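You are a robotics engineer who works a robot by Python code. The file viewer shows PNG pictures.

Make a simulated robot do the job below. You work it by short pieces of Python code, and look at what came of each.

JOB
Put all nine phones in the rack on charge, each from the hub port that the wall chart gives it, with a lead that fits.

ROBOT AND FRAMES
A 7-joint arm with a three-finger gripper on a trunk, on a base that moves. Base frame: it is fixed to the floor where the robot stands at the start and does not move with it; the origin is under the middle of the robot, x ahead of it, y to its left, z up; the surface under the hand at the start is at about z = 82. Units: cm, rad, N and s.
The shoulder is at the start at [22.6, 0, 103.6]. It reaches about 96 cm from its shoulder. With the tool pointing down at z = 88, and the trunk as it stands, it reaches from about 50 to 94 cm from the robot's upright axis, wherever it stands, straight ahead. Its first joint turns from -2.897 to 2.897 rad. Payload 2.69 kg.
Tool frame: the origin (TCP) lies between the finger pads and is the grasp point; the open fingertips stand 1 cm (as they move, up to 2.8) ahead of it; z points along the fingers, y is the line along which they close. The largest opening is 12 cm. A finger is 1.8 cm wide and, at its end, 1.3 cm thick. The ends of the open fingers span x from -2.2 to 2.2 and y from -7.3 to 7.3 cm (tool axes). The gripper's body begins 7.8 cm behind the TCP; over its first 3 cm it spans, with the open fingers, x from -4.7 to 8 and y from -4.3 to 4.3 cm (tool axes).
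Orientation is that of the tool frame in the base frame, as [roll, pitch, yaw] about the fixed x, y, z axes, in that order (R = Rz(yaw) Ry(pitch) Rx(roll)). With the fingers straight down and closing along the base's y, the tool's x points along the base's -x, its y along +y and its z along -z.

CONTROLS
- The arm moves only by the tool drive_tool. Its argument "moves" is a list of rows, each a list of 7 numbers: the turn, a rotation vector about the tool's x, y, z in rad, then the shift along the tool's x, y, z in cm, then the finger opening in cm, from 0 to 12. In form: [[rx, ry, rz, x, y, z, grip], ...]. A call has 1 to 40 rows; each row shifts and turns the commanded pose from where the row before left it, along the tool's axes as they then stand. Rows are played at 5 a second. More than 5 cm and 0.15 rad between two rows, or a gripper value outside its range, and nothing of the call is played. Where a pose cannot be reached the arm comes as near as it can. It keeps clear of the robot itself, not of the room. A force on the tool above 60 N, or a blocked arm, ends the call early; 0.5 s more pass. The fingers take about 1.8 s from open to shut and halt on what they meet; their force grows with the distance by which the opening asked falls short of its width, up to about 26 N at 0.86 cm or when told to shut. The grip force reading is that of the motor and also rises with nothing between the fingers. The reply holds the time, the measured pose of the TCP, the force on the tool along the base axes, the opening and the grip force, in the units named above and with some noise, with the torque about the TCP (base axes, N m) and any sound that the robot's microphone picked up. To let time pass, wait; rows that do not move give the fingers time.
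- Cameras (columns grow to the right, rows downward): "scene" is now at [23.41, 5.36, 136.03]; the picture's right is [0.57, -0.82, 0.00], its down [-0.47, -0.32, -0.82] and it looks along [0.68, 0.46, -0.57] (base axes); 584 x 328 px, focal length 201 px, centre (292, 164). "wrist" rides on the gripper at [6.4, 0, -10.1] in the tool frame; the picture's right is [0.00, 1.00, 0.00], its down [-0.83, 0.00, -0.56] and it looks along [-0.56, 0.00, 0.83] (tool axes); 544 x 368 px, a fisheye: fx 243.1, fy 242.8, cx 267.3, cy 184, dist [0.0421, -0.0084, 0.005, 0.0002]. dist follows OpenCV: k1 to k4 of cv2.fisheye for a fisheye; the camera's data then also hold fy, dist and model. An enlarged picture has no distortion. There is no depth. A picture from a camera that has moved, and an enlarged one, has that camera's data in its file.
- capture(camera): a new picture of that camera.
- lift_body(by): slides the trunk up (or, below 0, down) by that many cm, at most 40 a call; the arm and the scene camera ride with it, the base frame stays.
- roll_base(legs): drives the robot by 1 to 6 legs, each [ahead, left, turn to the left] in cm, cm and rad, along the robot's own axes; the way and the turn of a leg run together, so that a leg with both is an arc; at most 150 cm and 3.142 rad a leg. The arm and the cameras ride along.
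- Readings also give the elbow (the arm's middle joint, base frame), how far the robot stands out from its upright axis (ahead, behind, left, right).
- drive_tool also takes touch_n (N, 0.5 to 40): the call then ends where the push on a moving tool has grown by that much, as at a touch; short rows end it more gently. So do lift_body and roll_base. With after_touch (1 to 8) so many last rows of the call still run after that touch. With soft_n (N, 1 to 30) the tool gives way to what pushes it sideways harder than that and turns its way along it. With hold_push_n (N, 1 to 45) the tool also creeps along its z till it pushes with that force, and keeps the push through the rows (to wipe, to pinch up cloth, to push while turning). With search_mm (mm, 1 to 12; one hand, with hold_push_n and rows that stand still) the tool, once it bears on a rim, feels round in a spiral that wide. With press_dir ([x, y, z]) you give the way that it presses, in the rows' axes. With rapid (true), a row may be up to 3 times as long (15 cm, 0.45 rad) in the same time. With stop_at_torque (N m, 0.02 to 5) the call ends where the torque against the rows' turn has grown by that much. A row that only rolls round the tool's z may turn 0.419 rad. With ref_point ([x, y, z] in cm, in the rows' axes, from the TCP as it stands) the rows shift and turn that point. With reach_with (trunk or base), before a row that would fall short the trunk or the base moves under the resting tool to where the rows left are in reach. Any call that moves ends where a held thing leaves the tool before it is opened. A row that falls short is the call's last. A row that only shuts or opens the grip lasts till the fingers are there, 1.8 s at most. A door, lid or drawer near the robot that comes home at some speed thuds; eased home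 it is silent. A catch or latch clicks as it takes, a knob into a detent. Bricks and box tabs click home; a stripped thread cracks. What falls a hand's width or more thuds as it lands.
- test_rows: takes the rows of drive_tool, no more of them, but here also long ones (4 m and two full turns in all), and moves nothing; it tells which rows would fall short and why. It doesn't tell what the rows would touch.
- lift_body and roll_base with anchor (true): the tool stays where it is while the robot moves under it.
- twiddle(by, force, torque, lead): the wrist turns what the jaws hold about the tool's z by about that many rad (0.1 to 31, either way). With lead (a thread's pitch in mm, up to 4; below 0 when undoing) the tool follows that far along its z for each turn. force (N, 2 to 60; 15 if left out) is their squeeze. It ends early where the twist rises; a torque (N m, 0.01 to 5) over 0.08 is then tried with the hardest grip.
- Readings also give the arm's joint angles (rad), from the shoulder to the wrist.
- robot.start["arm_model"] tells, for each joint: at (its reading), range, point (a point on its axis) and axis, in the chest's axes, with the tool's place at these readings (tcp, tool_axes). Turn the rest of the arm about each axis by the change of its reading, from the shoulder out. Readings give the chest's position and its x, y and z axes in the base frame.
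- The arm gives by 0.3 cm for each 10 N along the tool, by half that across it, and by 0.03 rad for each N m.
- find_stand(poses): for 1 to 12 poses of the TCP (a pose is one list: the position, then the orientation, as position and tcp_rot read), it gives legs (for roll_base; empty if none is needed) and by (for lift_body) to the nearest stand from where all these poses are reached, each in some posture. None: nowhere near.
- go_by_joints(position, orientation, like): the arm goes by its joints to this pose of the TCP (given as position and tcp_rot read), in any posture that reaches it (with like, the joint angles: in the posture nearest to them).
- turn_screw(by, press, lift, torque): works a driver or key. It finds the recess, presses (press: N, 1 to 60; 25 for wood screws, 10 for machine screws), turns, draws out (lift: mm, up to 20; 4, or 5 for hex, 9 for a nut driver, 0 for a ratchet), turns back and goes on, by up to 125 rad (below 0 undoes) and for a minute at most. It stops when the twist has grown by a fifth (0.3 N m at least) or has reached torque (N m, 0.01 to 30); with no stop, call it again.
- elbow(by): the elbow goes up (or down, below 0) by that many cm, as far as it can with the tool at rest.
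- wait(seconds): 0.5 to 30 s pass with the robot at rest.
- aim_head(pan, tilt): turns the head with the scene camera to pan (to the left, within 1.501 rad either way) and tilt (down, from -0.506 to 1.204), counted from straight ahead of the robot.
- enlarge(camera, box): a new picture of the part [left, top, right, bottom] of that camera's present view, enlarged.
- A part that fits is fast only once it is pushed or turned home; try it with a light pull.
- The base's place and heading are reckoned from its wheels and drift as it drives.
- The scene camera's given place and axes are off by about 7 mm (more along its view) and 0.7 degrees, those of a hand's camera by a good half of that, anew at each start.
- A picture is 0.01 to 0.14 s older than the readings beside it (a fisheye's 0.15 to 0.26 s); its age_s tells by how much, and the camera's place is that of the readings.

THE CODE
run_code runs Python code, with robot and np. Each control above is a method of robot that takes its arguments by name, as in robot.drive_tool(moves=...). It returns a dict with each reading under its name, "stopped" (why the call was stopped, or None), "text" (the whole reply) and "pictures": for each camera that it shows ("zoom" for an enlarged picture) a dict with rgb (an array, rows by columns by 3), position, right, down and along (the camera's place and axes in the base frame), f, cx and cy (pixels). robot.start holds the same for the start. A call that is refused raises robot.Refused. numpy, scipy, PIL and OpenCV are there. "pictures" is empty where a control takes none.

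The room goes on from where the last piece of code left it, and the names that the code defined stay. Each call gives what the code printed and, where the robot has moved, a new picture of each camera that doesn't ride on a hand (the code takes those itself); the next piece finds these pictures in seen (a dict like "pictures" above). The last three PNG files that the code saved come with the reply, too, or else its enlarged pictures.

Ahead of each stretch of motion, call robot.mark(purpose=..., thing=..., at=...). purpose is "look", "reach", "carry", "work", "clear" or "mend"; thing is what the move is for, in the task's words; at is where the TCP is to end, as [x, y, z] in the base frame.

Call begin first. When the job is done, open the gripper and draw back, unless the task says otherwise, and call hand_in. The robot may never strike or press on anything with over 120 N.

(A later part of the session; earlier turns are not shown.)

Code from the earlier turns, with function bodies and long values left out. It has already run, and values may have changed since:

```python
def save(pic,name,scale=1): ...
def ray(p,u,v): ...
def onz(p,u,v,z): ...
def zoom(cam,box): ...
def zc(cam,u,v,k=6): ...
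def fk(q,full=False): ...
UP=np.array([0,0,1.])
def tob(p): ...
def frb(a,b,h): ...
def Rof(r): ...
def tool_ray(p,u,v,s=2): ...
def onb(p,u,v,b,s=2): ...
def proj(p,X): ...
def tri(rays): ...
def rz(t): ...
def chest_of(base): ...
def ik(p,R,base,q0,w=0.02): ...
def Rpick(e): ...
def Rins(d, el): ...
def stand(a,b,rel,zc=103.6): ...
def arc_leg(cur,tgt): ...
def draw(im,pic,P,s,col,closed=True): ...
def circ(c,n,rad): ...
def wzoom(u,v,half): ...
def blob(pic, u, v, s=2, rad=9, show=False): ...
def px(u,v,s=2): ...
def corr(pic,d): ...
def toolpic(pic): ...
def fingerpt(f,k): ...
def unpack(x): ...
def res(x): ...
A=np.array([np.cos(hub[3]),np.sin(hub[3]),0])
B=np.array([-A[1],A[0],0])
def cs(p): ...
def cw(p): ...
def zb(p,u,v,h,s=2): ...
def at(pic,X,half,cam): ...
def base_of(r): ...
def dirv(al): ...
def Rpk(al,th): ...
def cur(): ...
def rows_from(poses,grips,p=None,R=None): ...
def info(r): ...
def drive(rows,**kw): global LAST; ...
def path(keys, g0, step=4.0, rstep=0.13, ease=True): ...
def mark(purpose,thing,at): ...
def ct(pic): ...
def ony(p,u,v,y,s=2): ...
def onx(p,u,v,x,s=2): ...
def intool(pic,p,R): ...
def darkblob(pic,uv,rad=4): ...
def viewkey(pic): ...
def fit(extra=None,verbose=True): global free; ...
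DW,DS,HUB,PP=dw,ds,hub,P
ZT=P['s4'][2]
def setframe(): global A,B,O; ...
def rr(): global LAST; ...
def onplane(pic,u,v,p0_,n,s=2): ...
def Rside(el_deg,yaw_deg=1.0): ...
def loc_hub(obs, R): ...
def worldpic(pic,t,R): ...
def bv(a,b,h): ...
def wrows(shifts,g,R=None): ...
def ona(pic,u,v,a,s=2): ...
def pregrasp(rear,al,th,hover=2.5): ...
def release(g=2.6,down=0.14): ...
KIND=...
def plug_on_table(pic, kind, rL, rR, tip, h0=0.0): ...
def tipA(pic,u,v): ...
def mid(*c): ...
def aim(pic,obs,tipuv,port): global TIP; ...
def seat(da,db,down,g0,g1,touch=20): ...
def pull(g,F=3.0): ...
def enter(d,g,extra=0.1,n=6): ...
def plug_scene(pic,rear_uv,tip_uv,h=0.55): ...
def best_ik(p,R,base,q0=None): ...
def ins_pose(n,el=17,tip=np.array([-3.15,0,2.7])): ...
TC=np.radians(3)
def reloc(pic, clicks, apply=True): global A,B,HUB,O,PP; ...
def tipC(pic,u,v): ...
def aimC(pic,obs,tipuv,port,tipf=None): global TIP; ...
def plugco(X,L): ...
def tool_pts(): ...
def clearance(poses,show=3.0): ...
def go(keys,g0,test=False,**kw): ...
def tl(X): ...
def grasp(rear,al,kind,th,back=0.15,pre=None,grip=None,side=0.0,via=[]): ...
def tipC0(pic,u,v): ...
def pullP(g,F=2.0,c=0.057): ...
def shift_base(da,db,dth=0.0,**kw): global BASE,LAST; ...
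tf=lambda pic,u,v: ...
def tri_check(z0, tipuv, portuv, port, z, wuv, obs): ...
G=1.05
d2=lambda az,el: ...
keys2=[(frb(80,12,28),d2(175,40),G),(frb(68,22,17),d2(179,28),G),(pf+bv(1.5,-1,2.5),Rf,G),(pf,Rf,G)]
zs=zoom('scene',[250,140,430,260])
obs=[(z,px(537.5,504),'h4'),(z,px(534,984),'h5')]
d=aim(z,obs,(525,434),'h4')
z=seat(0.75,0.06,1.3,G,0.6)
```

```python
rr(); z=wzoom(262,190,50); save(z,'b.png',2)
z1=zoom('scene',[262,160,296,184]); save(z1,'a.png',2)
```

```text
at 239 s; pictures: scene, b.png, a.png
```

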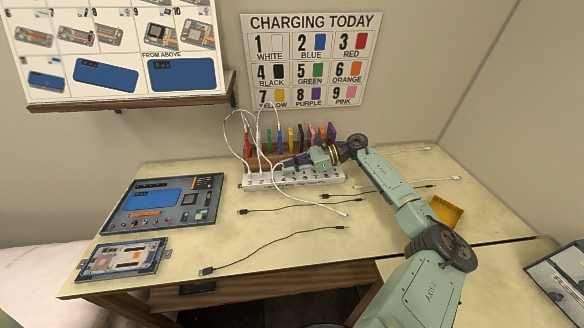

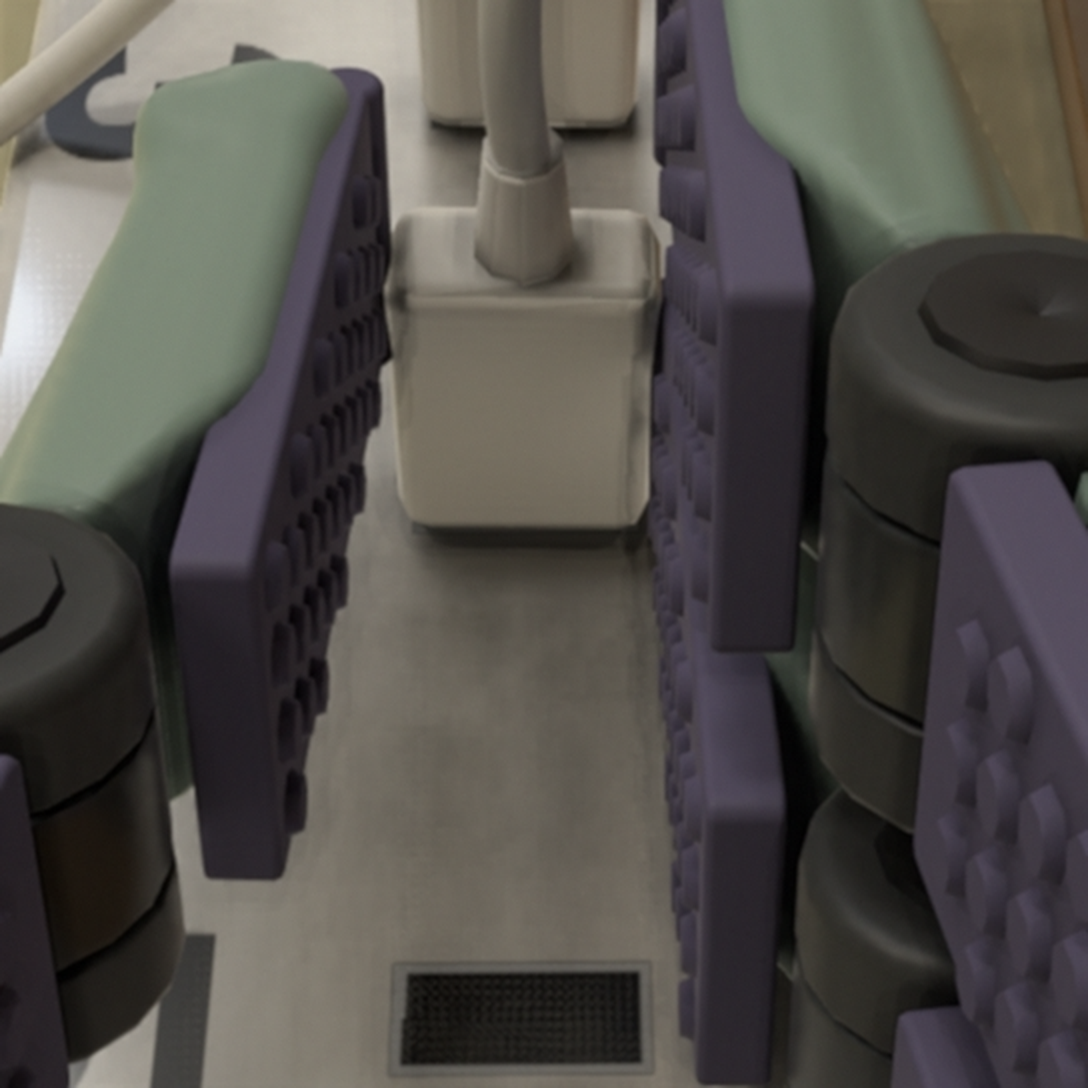

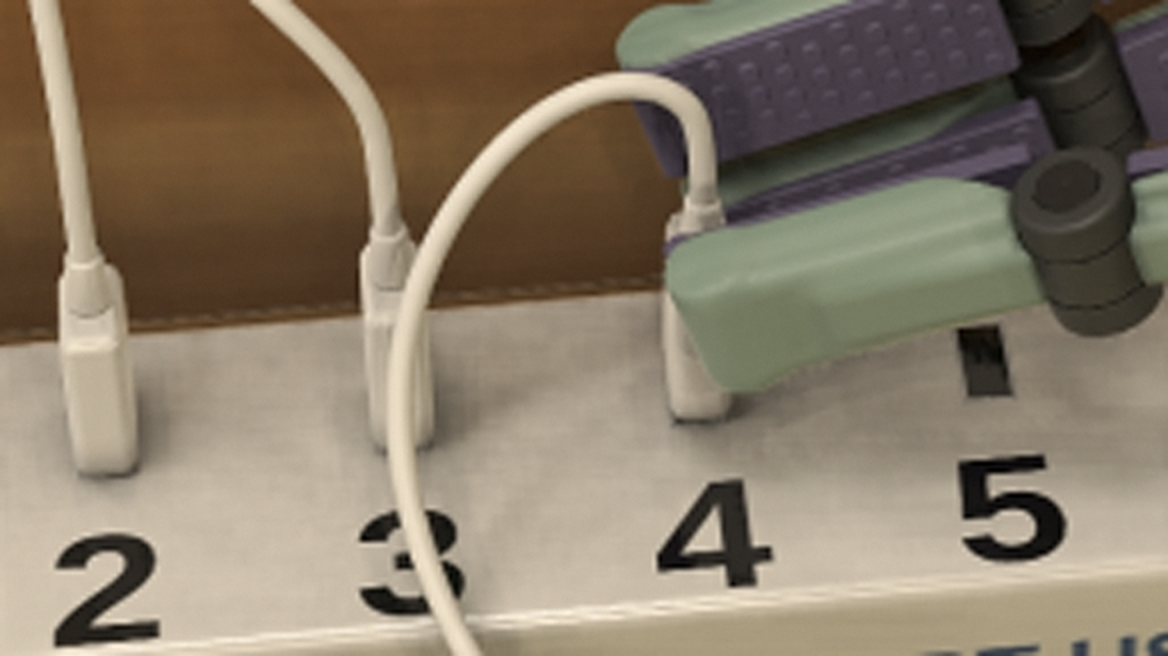

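```python
pull(0.6); release(); rr()
zs=zoom('scene',[310,190,370,235]); save(zs,'a.png',2)
```

```text
t 240.5 stopped None | tcp [56.6  31.19  6.79] z [-0.95  0.02 -0.3 ] x [-0.3   0.01  0.95] F [-0.6   0.22 -2.7 ] open 1.59 gf 25.8 q [ 0.58  1.28 -1.43  1.37 -0.64  1.38 -1.43] elbow [83.32 -5.06 11.82]
    ['mean force: [-1.2, 0.72, -1.13]', "joints allow a turn about the tool's z of: [5.236, -1.745]"]
t 241.8 stopped None | tcp [56.76 31.16  6.24] z [-0.96  0.02 -0.29] x [-0.29  0.    0.96] F [-0.12  0.39 -0.1 ] open 2.59 gf 0.0 q [ 0.58  1.28 -1.43  1.36 -0.64  1.38 -1.44] elbow [83.2  -5.04 11.9 ]
    ["joints allow a turn about the tool's z of: [5.236, -1.745]"]
at 242 s; pictures: scene, a.png
```

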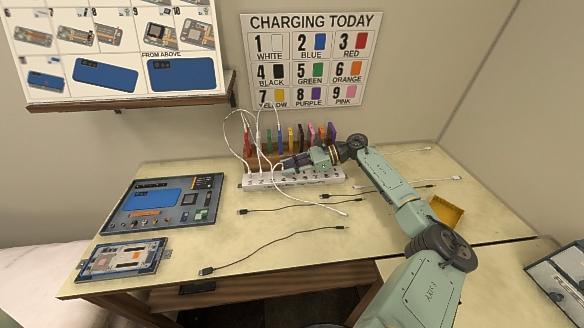

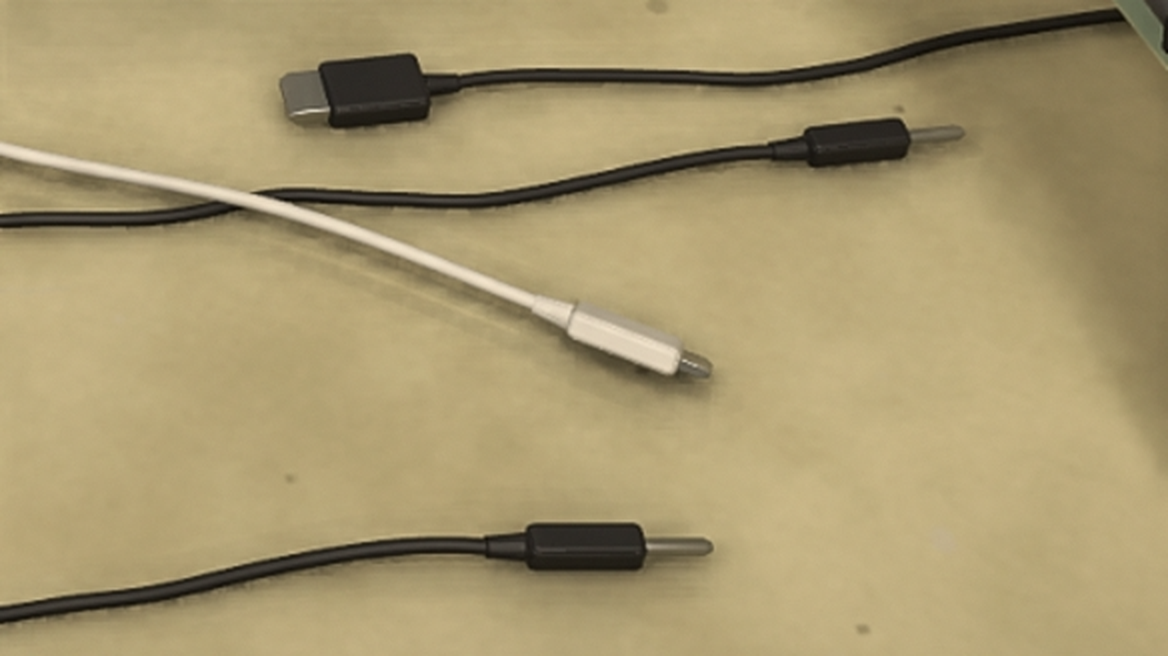

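```python
rr(); zs=zoom('scene',[333,207,355,222]); save(zs,'a.png',2)
w=robot.capture(camera='wrist')['pictures']['wrist']; save(w,'b.png',2)
```

```text
at 243 s; pictures: scene, a.png, b.png
```

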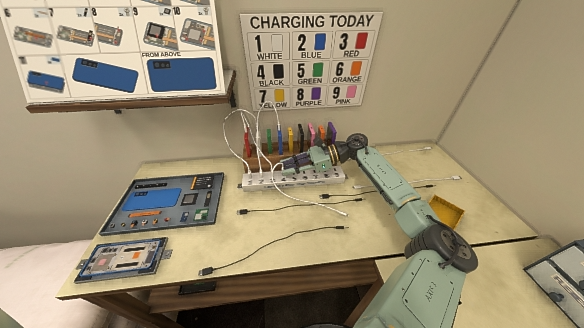

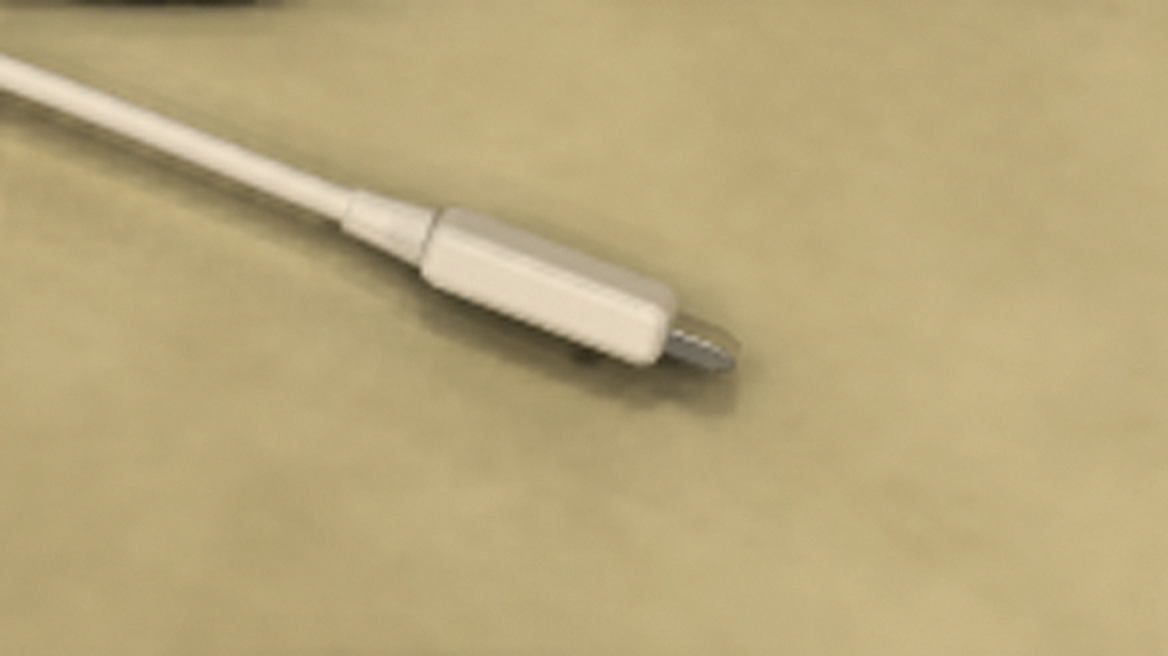

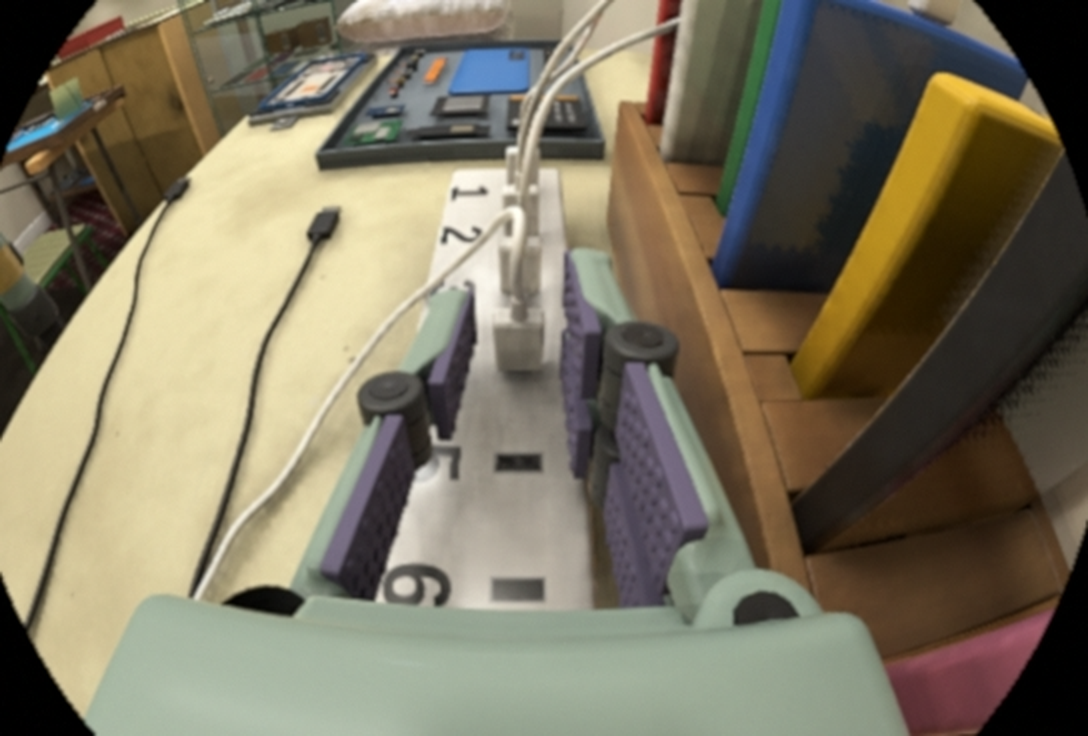

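```python
rear,al=plug_scene(zs,(432,240),(738,355),0.62)
pp,Rp=pregrasp(rear,al,TC,2.5)
p,R=cur()
keys=[(p-4*R[:,2]+0.7*UP,R,2.4),(frb(65,24,13),Rside(42,10),2.2),(pp+bv(0,0.5,4),d2(np.degrees(al)+183,82),2.0),(pp,Rp,2.0)]
mark('reach',"phone plug of port 4's lead",pp-2.5*UP)
go(keys,2.6,rstep=0.145); rr()
z=wzoom(262,160,45); save(z,'b.png',2)
zs=zoom('scene',[325,200,361,226]); save(zs,'a.png',2)
```

```text
rear [70.31 15.01  0.62] tip [72.88 13.48  0.47] len 2.99 az -30.9
clearance {'rack': (0.5, 0), 'phones': (1.4, 0), 'hub': (0.7, 0), 'table': (2.5, 12)} of 13
13 rows; test: every row is in reach
t 245.8 stopped None | tcp [69.99 15.11  5.46] z [ 0.04 -0.03 -1.  ] x [-0.86  0.51 -0.05] F [ 0.89  0.07 -0.9 ] open 2.1 gf 0.1 q [ 0.9   1.93 -1.58  2.08 -1.28  1.44 -0.43] elbow [ 86.19 -15.26  34.24]
    ["joints allow a turn about the tool's z of: [3.491, -2.618]"]
at 246 s; pictures: scene, b.png, a.png
```

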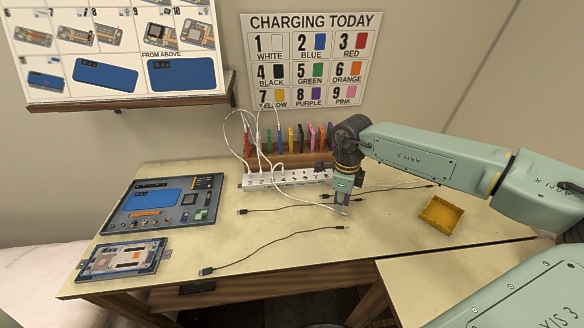

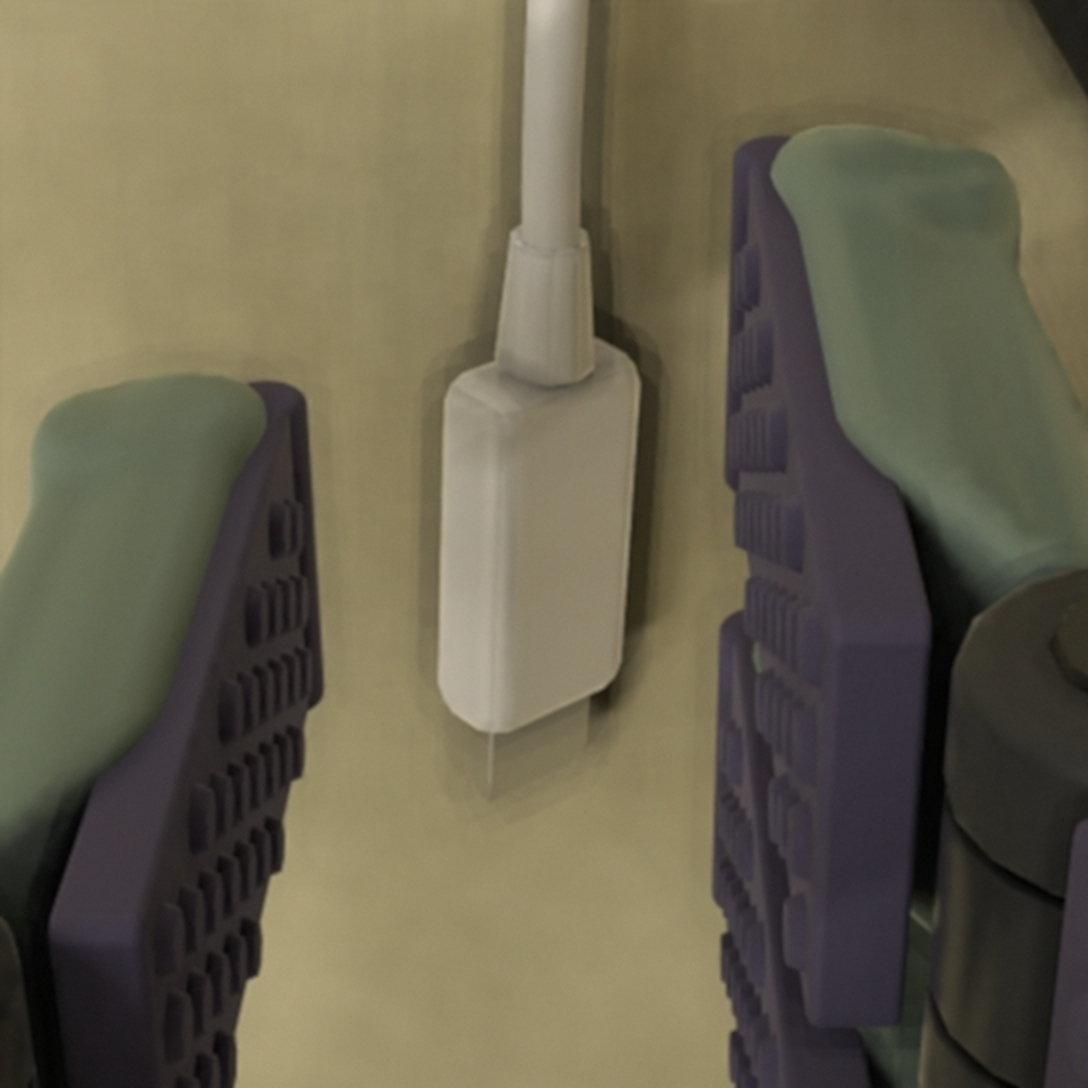

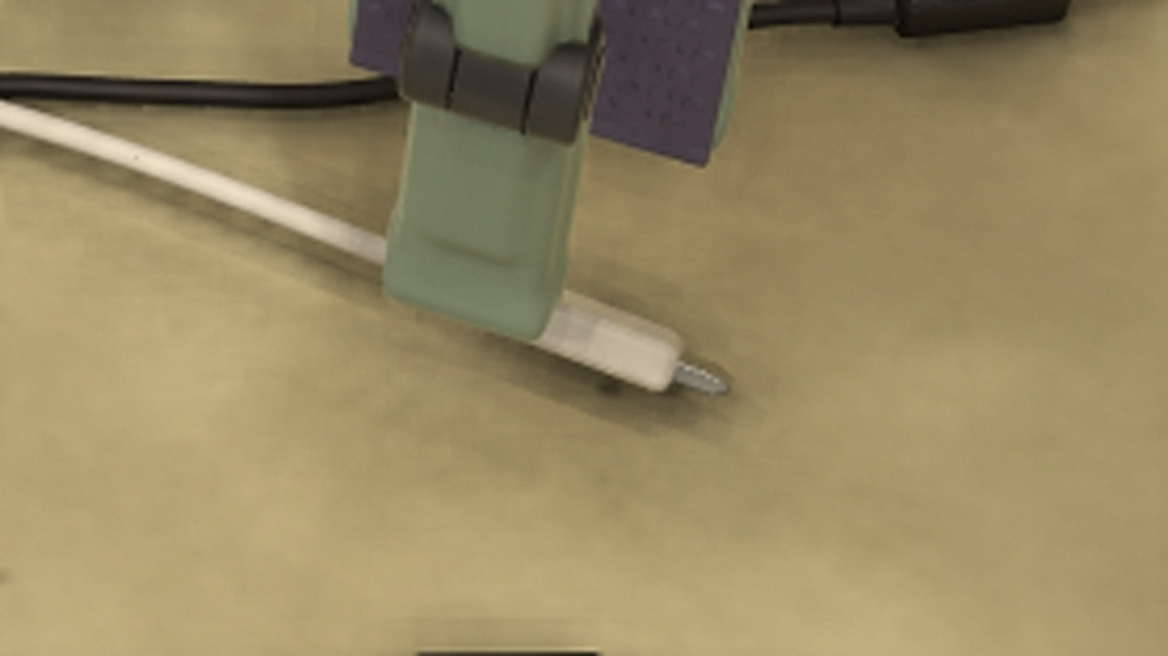

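```python
p,R=cur(); Wq=worldpic(z,p,R)
L=onz(Wq,*px(445,400),ZT+0.75); Rr=onz(Wq,*px(640,377),ZT+0.48); L2=onz(Wq,*px(438,682),ZT+0.75); R2=onz(Wq,*px(622,660),ZT+0.48)
m=(L+Rr)/2; e=(L2+R2)/2-m; e[2]=0; print(tob(L),tob(Rr),np.linalg.norm((L-Rr)[:2]),np.linalg.norm(e)); e/=np.linalg.norm(e)
rear=m-0.08*e; rear[2]=ZT; al=np.arctan2(e@B,e@A); print(tob(rear),np.degrees(al),R.T@(rear-p))
r=grasp(rear,al,'C',TC,back=0.05,pre=1.9,grip=0.3)
z=wzoom(262,180,50); save(z,'b.png',2)
zs=zoom('scene',[325,200,361,226]); save(zs,'a.png',2)
```

```text
[70.01 14.54  0.75] [70.57 15.52  0.48] 1.1215739740658124 1.957924797834993
[70.22 15.07  0.  ] -33.46291513318459 [0.04 0.08 5.43]
t 250.1 stopped None | tcp [69.94 15.27  3.15] z [ 0.05 -0.03 -1.  ] x [-0.83  0.55 -0.06] F [0.63 0.5  2.  ] open 0.66 gf 10.4 q [ 0.88  1.91 -1.64  2.09 -1.33  1.41 -0.35] elbow [ 86.85 -14.69  33.44]
    ['mean force: [0.99, 0.49, 2.58]', "joints allow a turn about the tool's z of: [3.316, -2.618]", 'a touch in row 8; it went on from row 12']
at 251 s; pictures: scene, b.png, a.png
```

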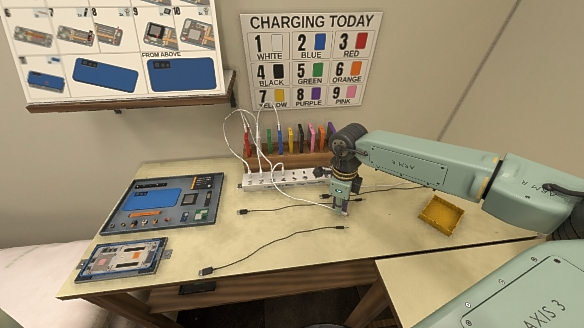

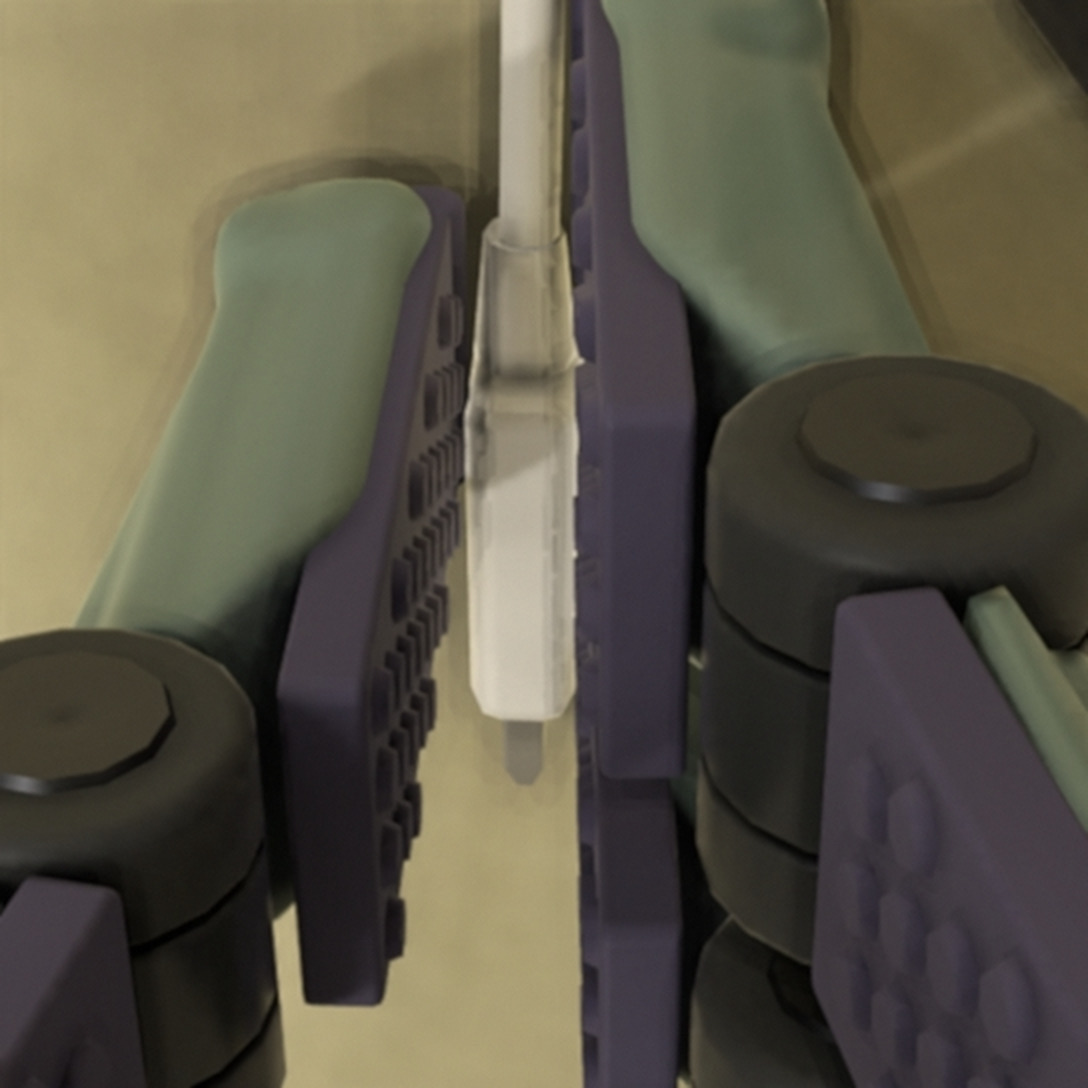

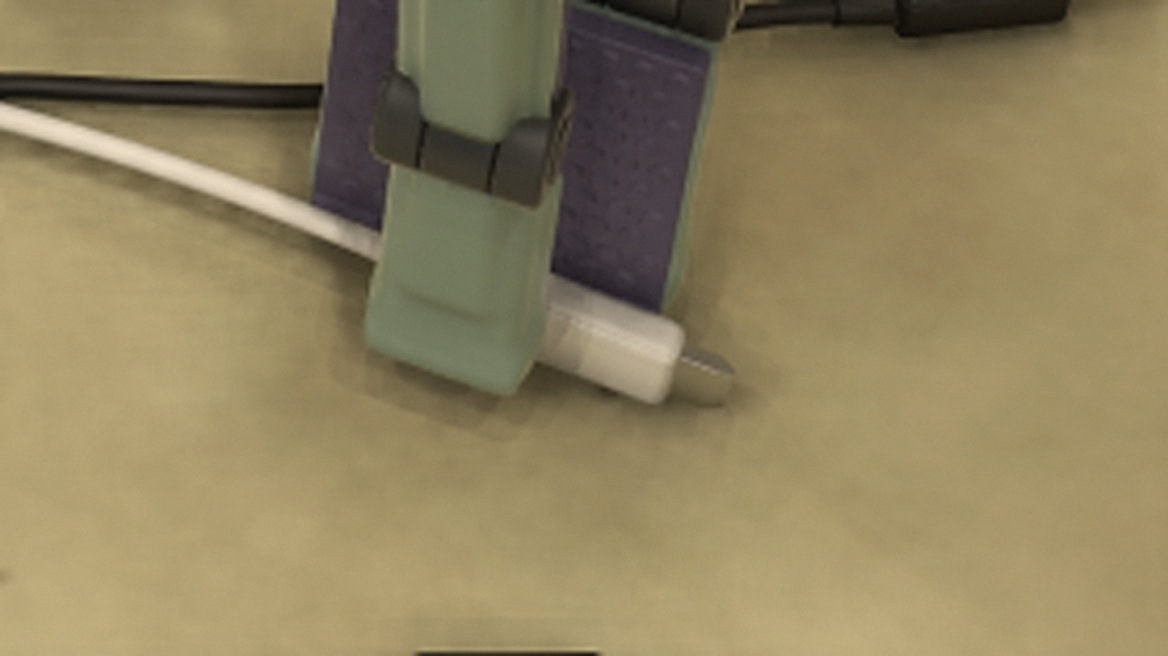

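```python
q=ct(z); print(onz(q,*px(524,783),2.2),onz(q,*px(524,718),1.95),onz(q,*px(524,410),1.85))
TIP=np.array([-3.0,0,2.55])
Rf=d2(90,5); pf=PP['black']+bv(0.1,-0.6,1.2)-Rf@TIP; print(tob(pf))
p,R=cur()
keys=[(p+bv(-0.3,0.3,3.5),R,0.1),(frb(67,18,13),d2(128,68),0.1),(frb(63.5,27,21),d2(100,28),0.1),(pf+bv(0,-1.8,1.2),Rf,0.1),(pf,Rf,0.1)]
rows=go(keys,0.3,test=True,rstep=0.145)
```

```text
[-2.89 -0.01  2.2 ] [-2.2   0.01  1.95] [-0.04  0.04  1.85]
[61.88 37.51 20.14]
clearance {'phones': (1.9, 15), 'table': (2.2, 0)} of 16
16 rows; test: every row is in reach
at 251 s; pictures: scene
```

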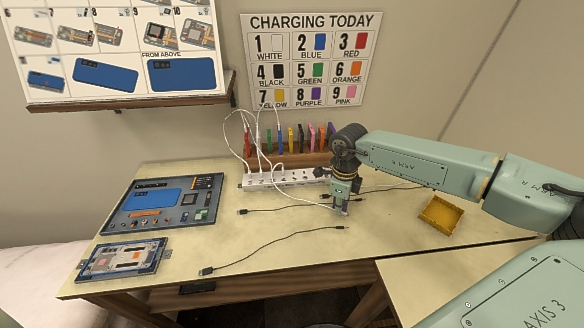

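```python
mark('carry',"port 4's lead to the black phone",pf)
go(keys,0.3,rstep=0.145); rr()
z=wzoom(262,205,50); save(z,'b.png',2)
w=robot.capture(camera='wrist')['pictures']['wrist']; save(w,'c.png',2)
z1=zoom('scene',[270,105,330,150]); save(z1,'a.png',2)
```

```text
clearance {'phones': (1.9, 15), 'table': (2.2, 0)} of 16
16 rows; test: every row is in reach
t 252.4 stopped stopped in row 7: the held thing left the tool; the commanded pose is now the measured one | tcp [67.1  18.06 13.03] z [-0.23  0.3  -0.92] x [-0.56  0.73  0.38] F [0.72 0.55 0.1 ] open 0.0 gf 21.6 q [ 1.07  1.8  -1.32  2.12 -1.21  1.27 -0.1 ] elbow [ 88.38 -21.24  30.67]
    ["joints allow a turn about the tool's z of: [3.316, -2.967]", 'stopped in row 7: the held thing left the tool; the commanded pose is now the measured one']
at 253 s; pictures: scene, b.png, c.png, a.png
```

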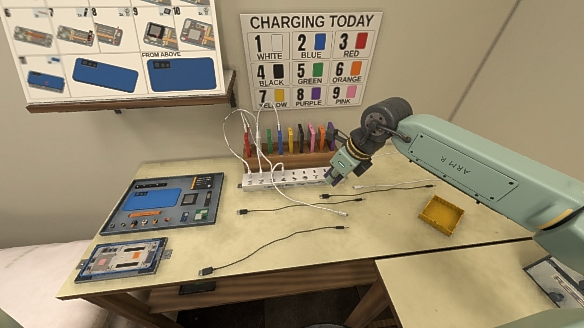

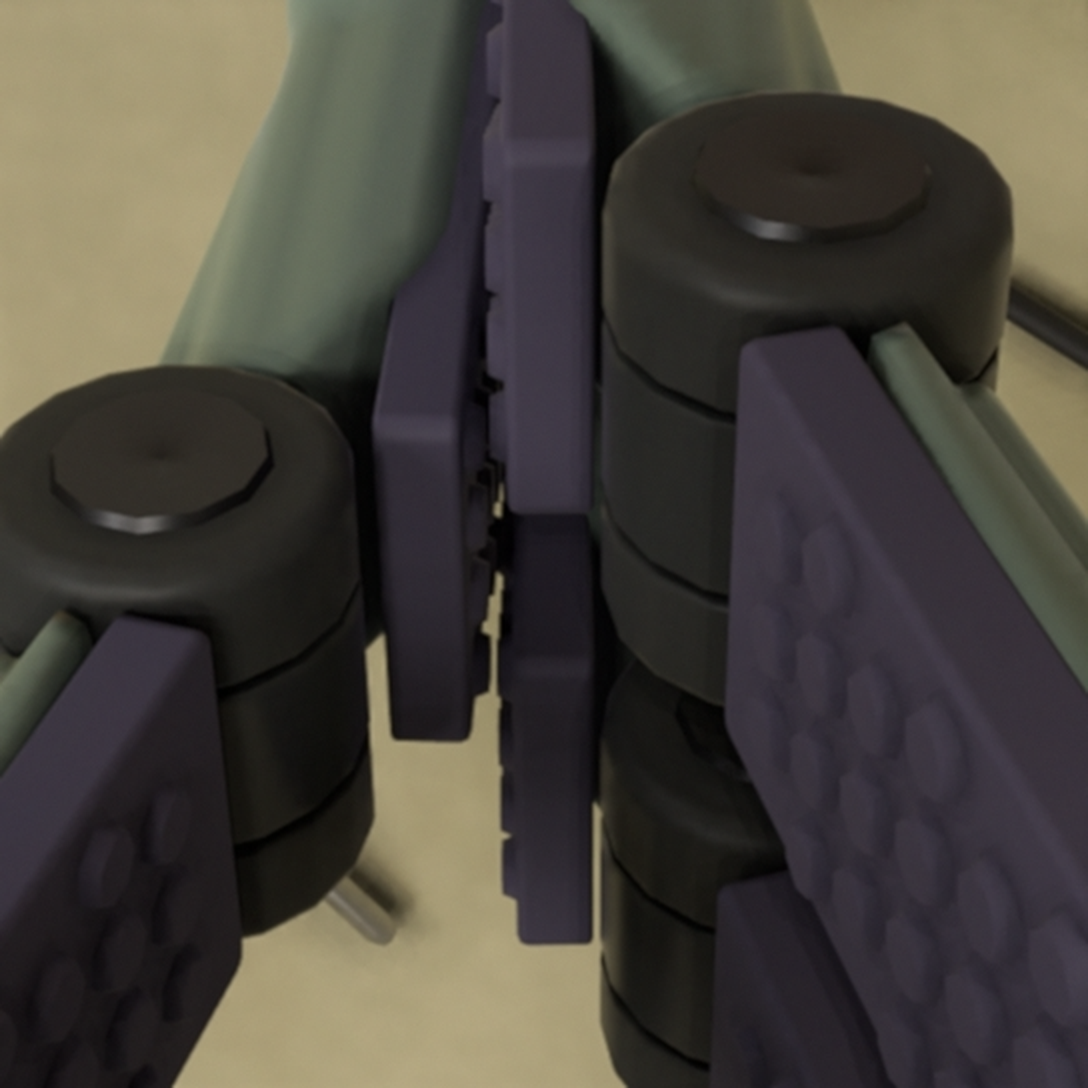

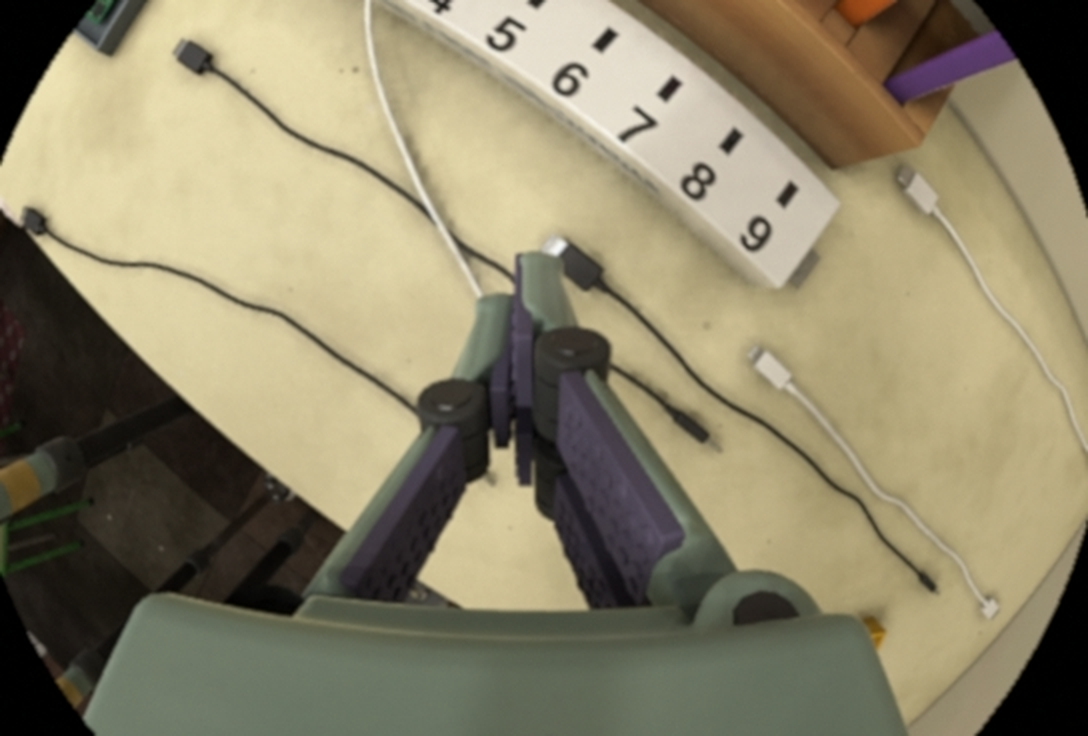

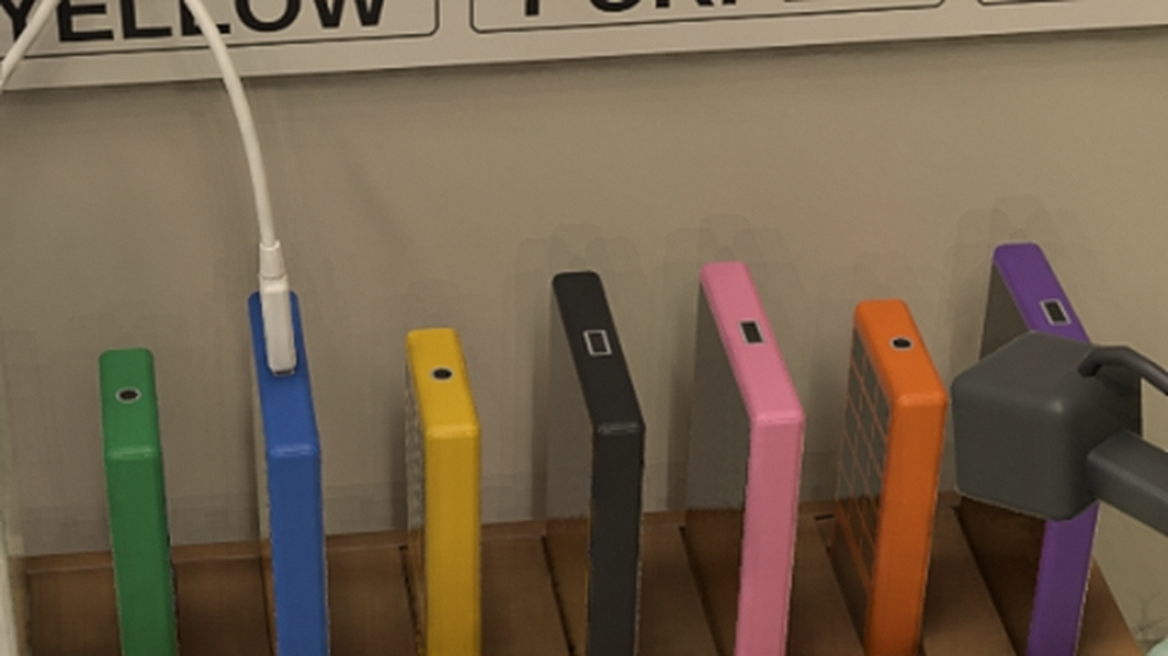

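```python
zs=zoom('scene',[333,205,355,220]); save(zs,'a.png',2)
```

```text
at 253 s; pictures: a.png
```

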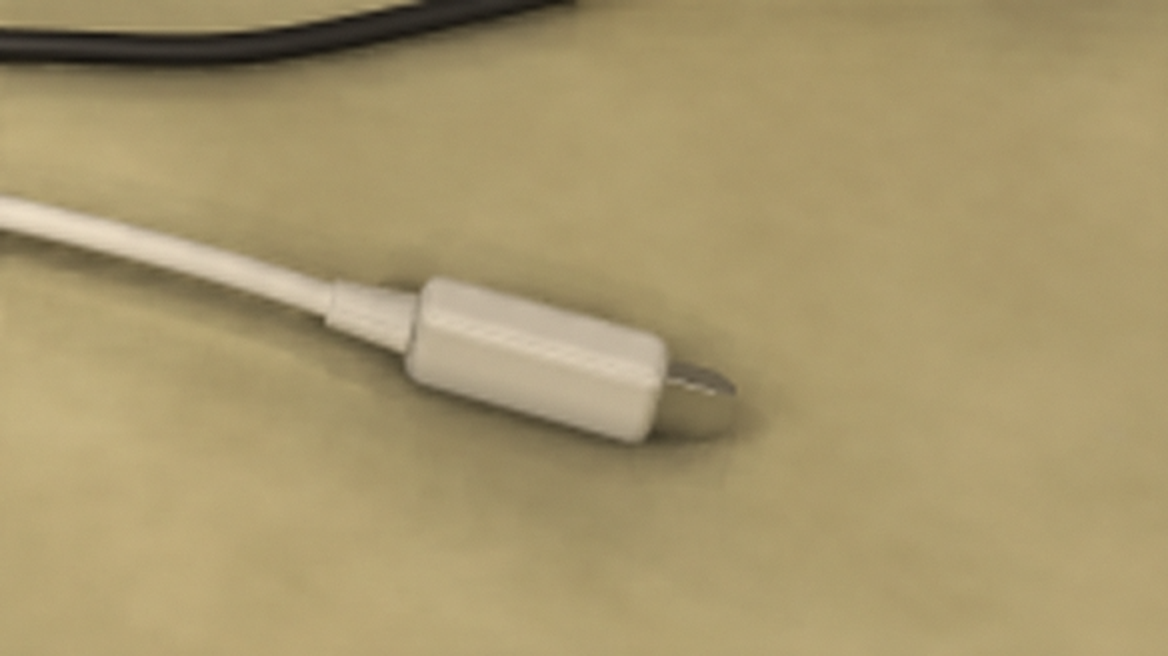

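```python
Sq=cs(zs); a=zb(Sq,428,297,1.2); b=zb(Sq,662,358,1.2); al=np.arctan2(*(b-a)[1::-1]); print(a,b,np.linalg.norm(a-b),np.degrees(al))
pp,Rp=pregrasp(a,al,TC,2.3)
mark('mend',"phone plug of port 4's lead",pp-2.3*UP)
go([(pp+bv(-0.3,0.2,2.5),d2(np.degrees(al)+178,88),1.6),(pp,Rp,1.6)],1.6,rstep=0.145); rr()
z=wzoom(262,160,45); save(z,'b.png',2)
```

```text
[70.09 14.71  1.2 ] [72.09 13.76  1.2 ] 2.2169675116345853 -25.320496768295264
clearance {'table': (2.3, 6)} of 7
7 rows; test: every row is in reach
t 254.8 stopped None | tcp [69.76 14.87  5.36] z [ 0.05 -0.02 -1.  ] x [-0.91  0.42 -0.05] F [-0.21 -0.24 -0.1 ] open 1.62 gf 0.1 q [ 0.9   1.86 -1.54  2.1  -1.33  1.5  -0.49] elbow [ 87.22 -15.55  31.78]
    ["joints allow a turn about the tool's z of: [3.491, -2.443]"]
at 255 s; pictures: scene, b.png
```

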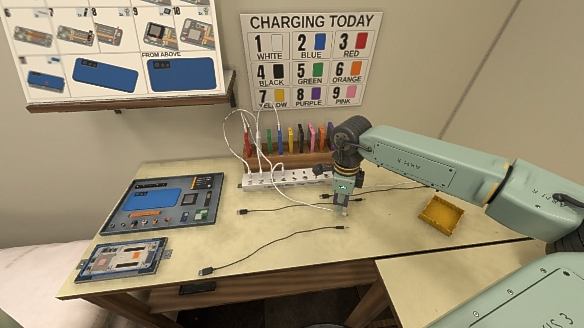

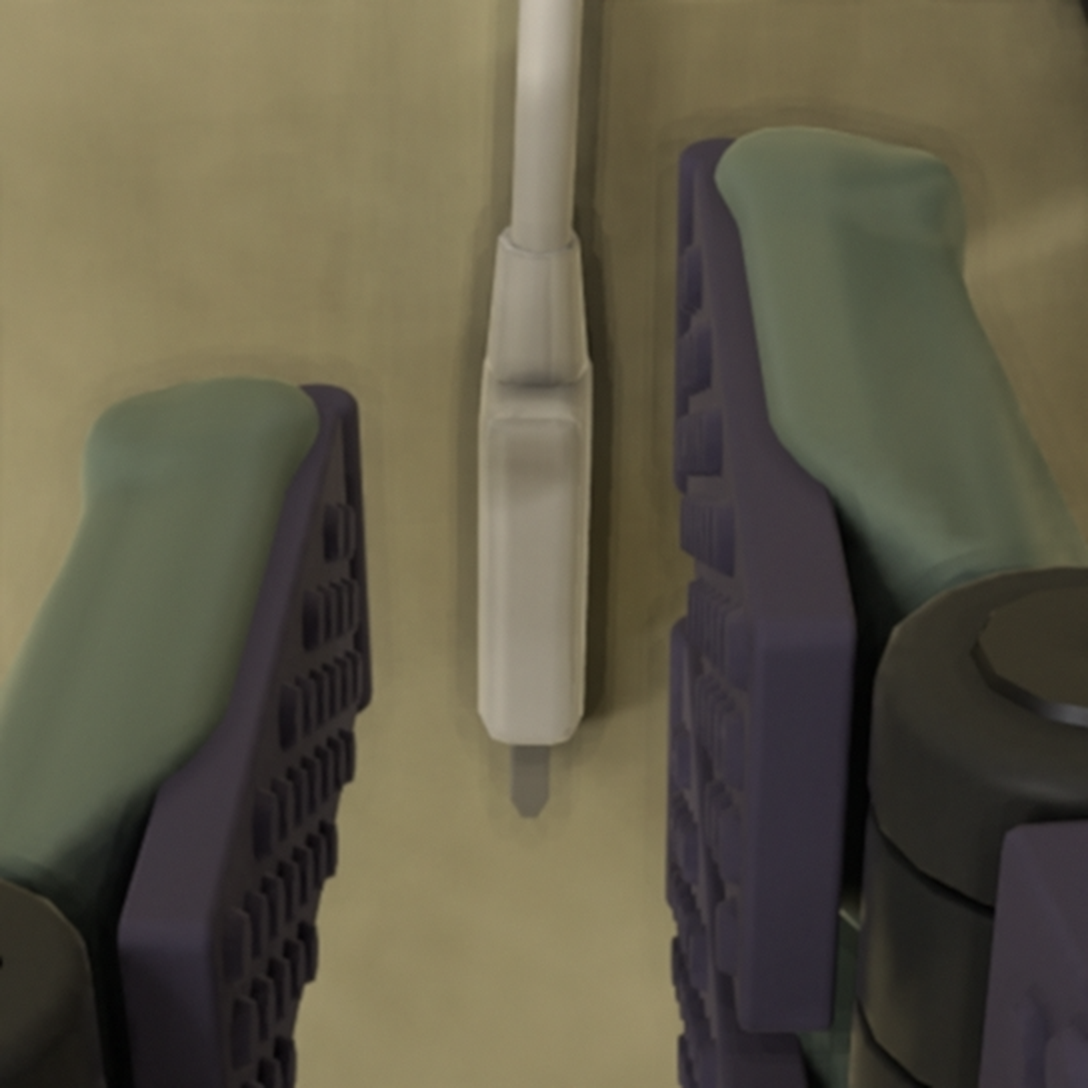

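```python
def grasp(rear,al,kind,th,back=0.15,pre=None,grip=None,side=0.0,via=[],press=0.16):
    k=KIND[kind]; p,R=cur(); Rg=Rpk(al,th); pre=pre or k['w']+0.7; grip=grip if grip is not None else k['w']-0.55
    F=rear+2.17*np.sin(th)*UP-back*dirv(al)+side*Rg[:,1]; pg=F-2.75*Rg[:,2]
    dz=(p-pg)[2]; poses=list(via)+[(pg+max(1.2,dz*0.6)*UP,Rg),(pg+0.7*UP,Rg),(pg+0.3*UP,Rg)]+[(pg+(0.3-0.11*i)*UP,Rg) for i in range(1,9)]
    rows=rows_from(poses,[pre]*len(poses))+[[0,0,0,0,0,press*0.7,(pre+grip)/2],[0,0,0,0,0,press*0.3,grip],[0,0,0,0,0,0,grip],[0,0,0,0,0,0,grip]]
    r=drive(rows,touch_n=2.0,after_touch=4); rr(); return r
KIND['E']=dict(w=0.62,t=1.2,L=2.2,m=0.66,mt=0.82,mw=0.26)
p,R=cur(); Wq=worldpic(z,p,R)
a=onz(Wq,*px(535,415),ZT+1.17); b=onz(Wq,*px(530,743),ZT+1.15); e=(b-a); print(np.linalg.norm(e)); e[2]=0; e/=np.linalg.norm(e)
rear=a.copy(); rear[2]=ZT; al=np.arctan2(e@B,e@A); print(tob(rear),np.degrees(al),R.T@(rear-p))
r=grasp(rear,al,'E',TC,back=0.15,pre=1.6,grip=0.05)
z=wzoom(262,180,50); save(z,'b.png',2)
zs=zoom('scene',[325,200,361,226]); save(zs,'a.png',2)
```

```text
2.2520772318413127
[69.94 14.85  0.  ] -26.502067566603937 [0.12 0.04 5.36]
t 259.2 stopped None | tcp [69.86 15.    2.81] z [ 0.05 -0.02 -1.  ] x [-0.89  0.45 -0.05] F [0.14 1.13 1.4 ] open 0.69 gf 25.4 q [ 0.89  1.83 -1.59  2.11 -1.38  1.46 -0.45] elbow [ 87.63 -15.05  31.3 ]
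    ['mean force: [0.55, 0.33, 1.7]', "joints allow a turn about the tool's z of: [3.491, -2.443]", 'a touch in row 9; it went on from row 12']
at 260 s; pictures: scene, b.png, a.png
```

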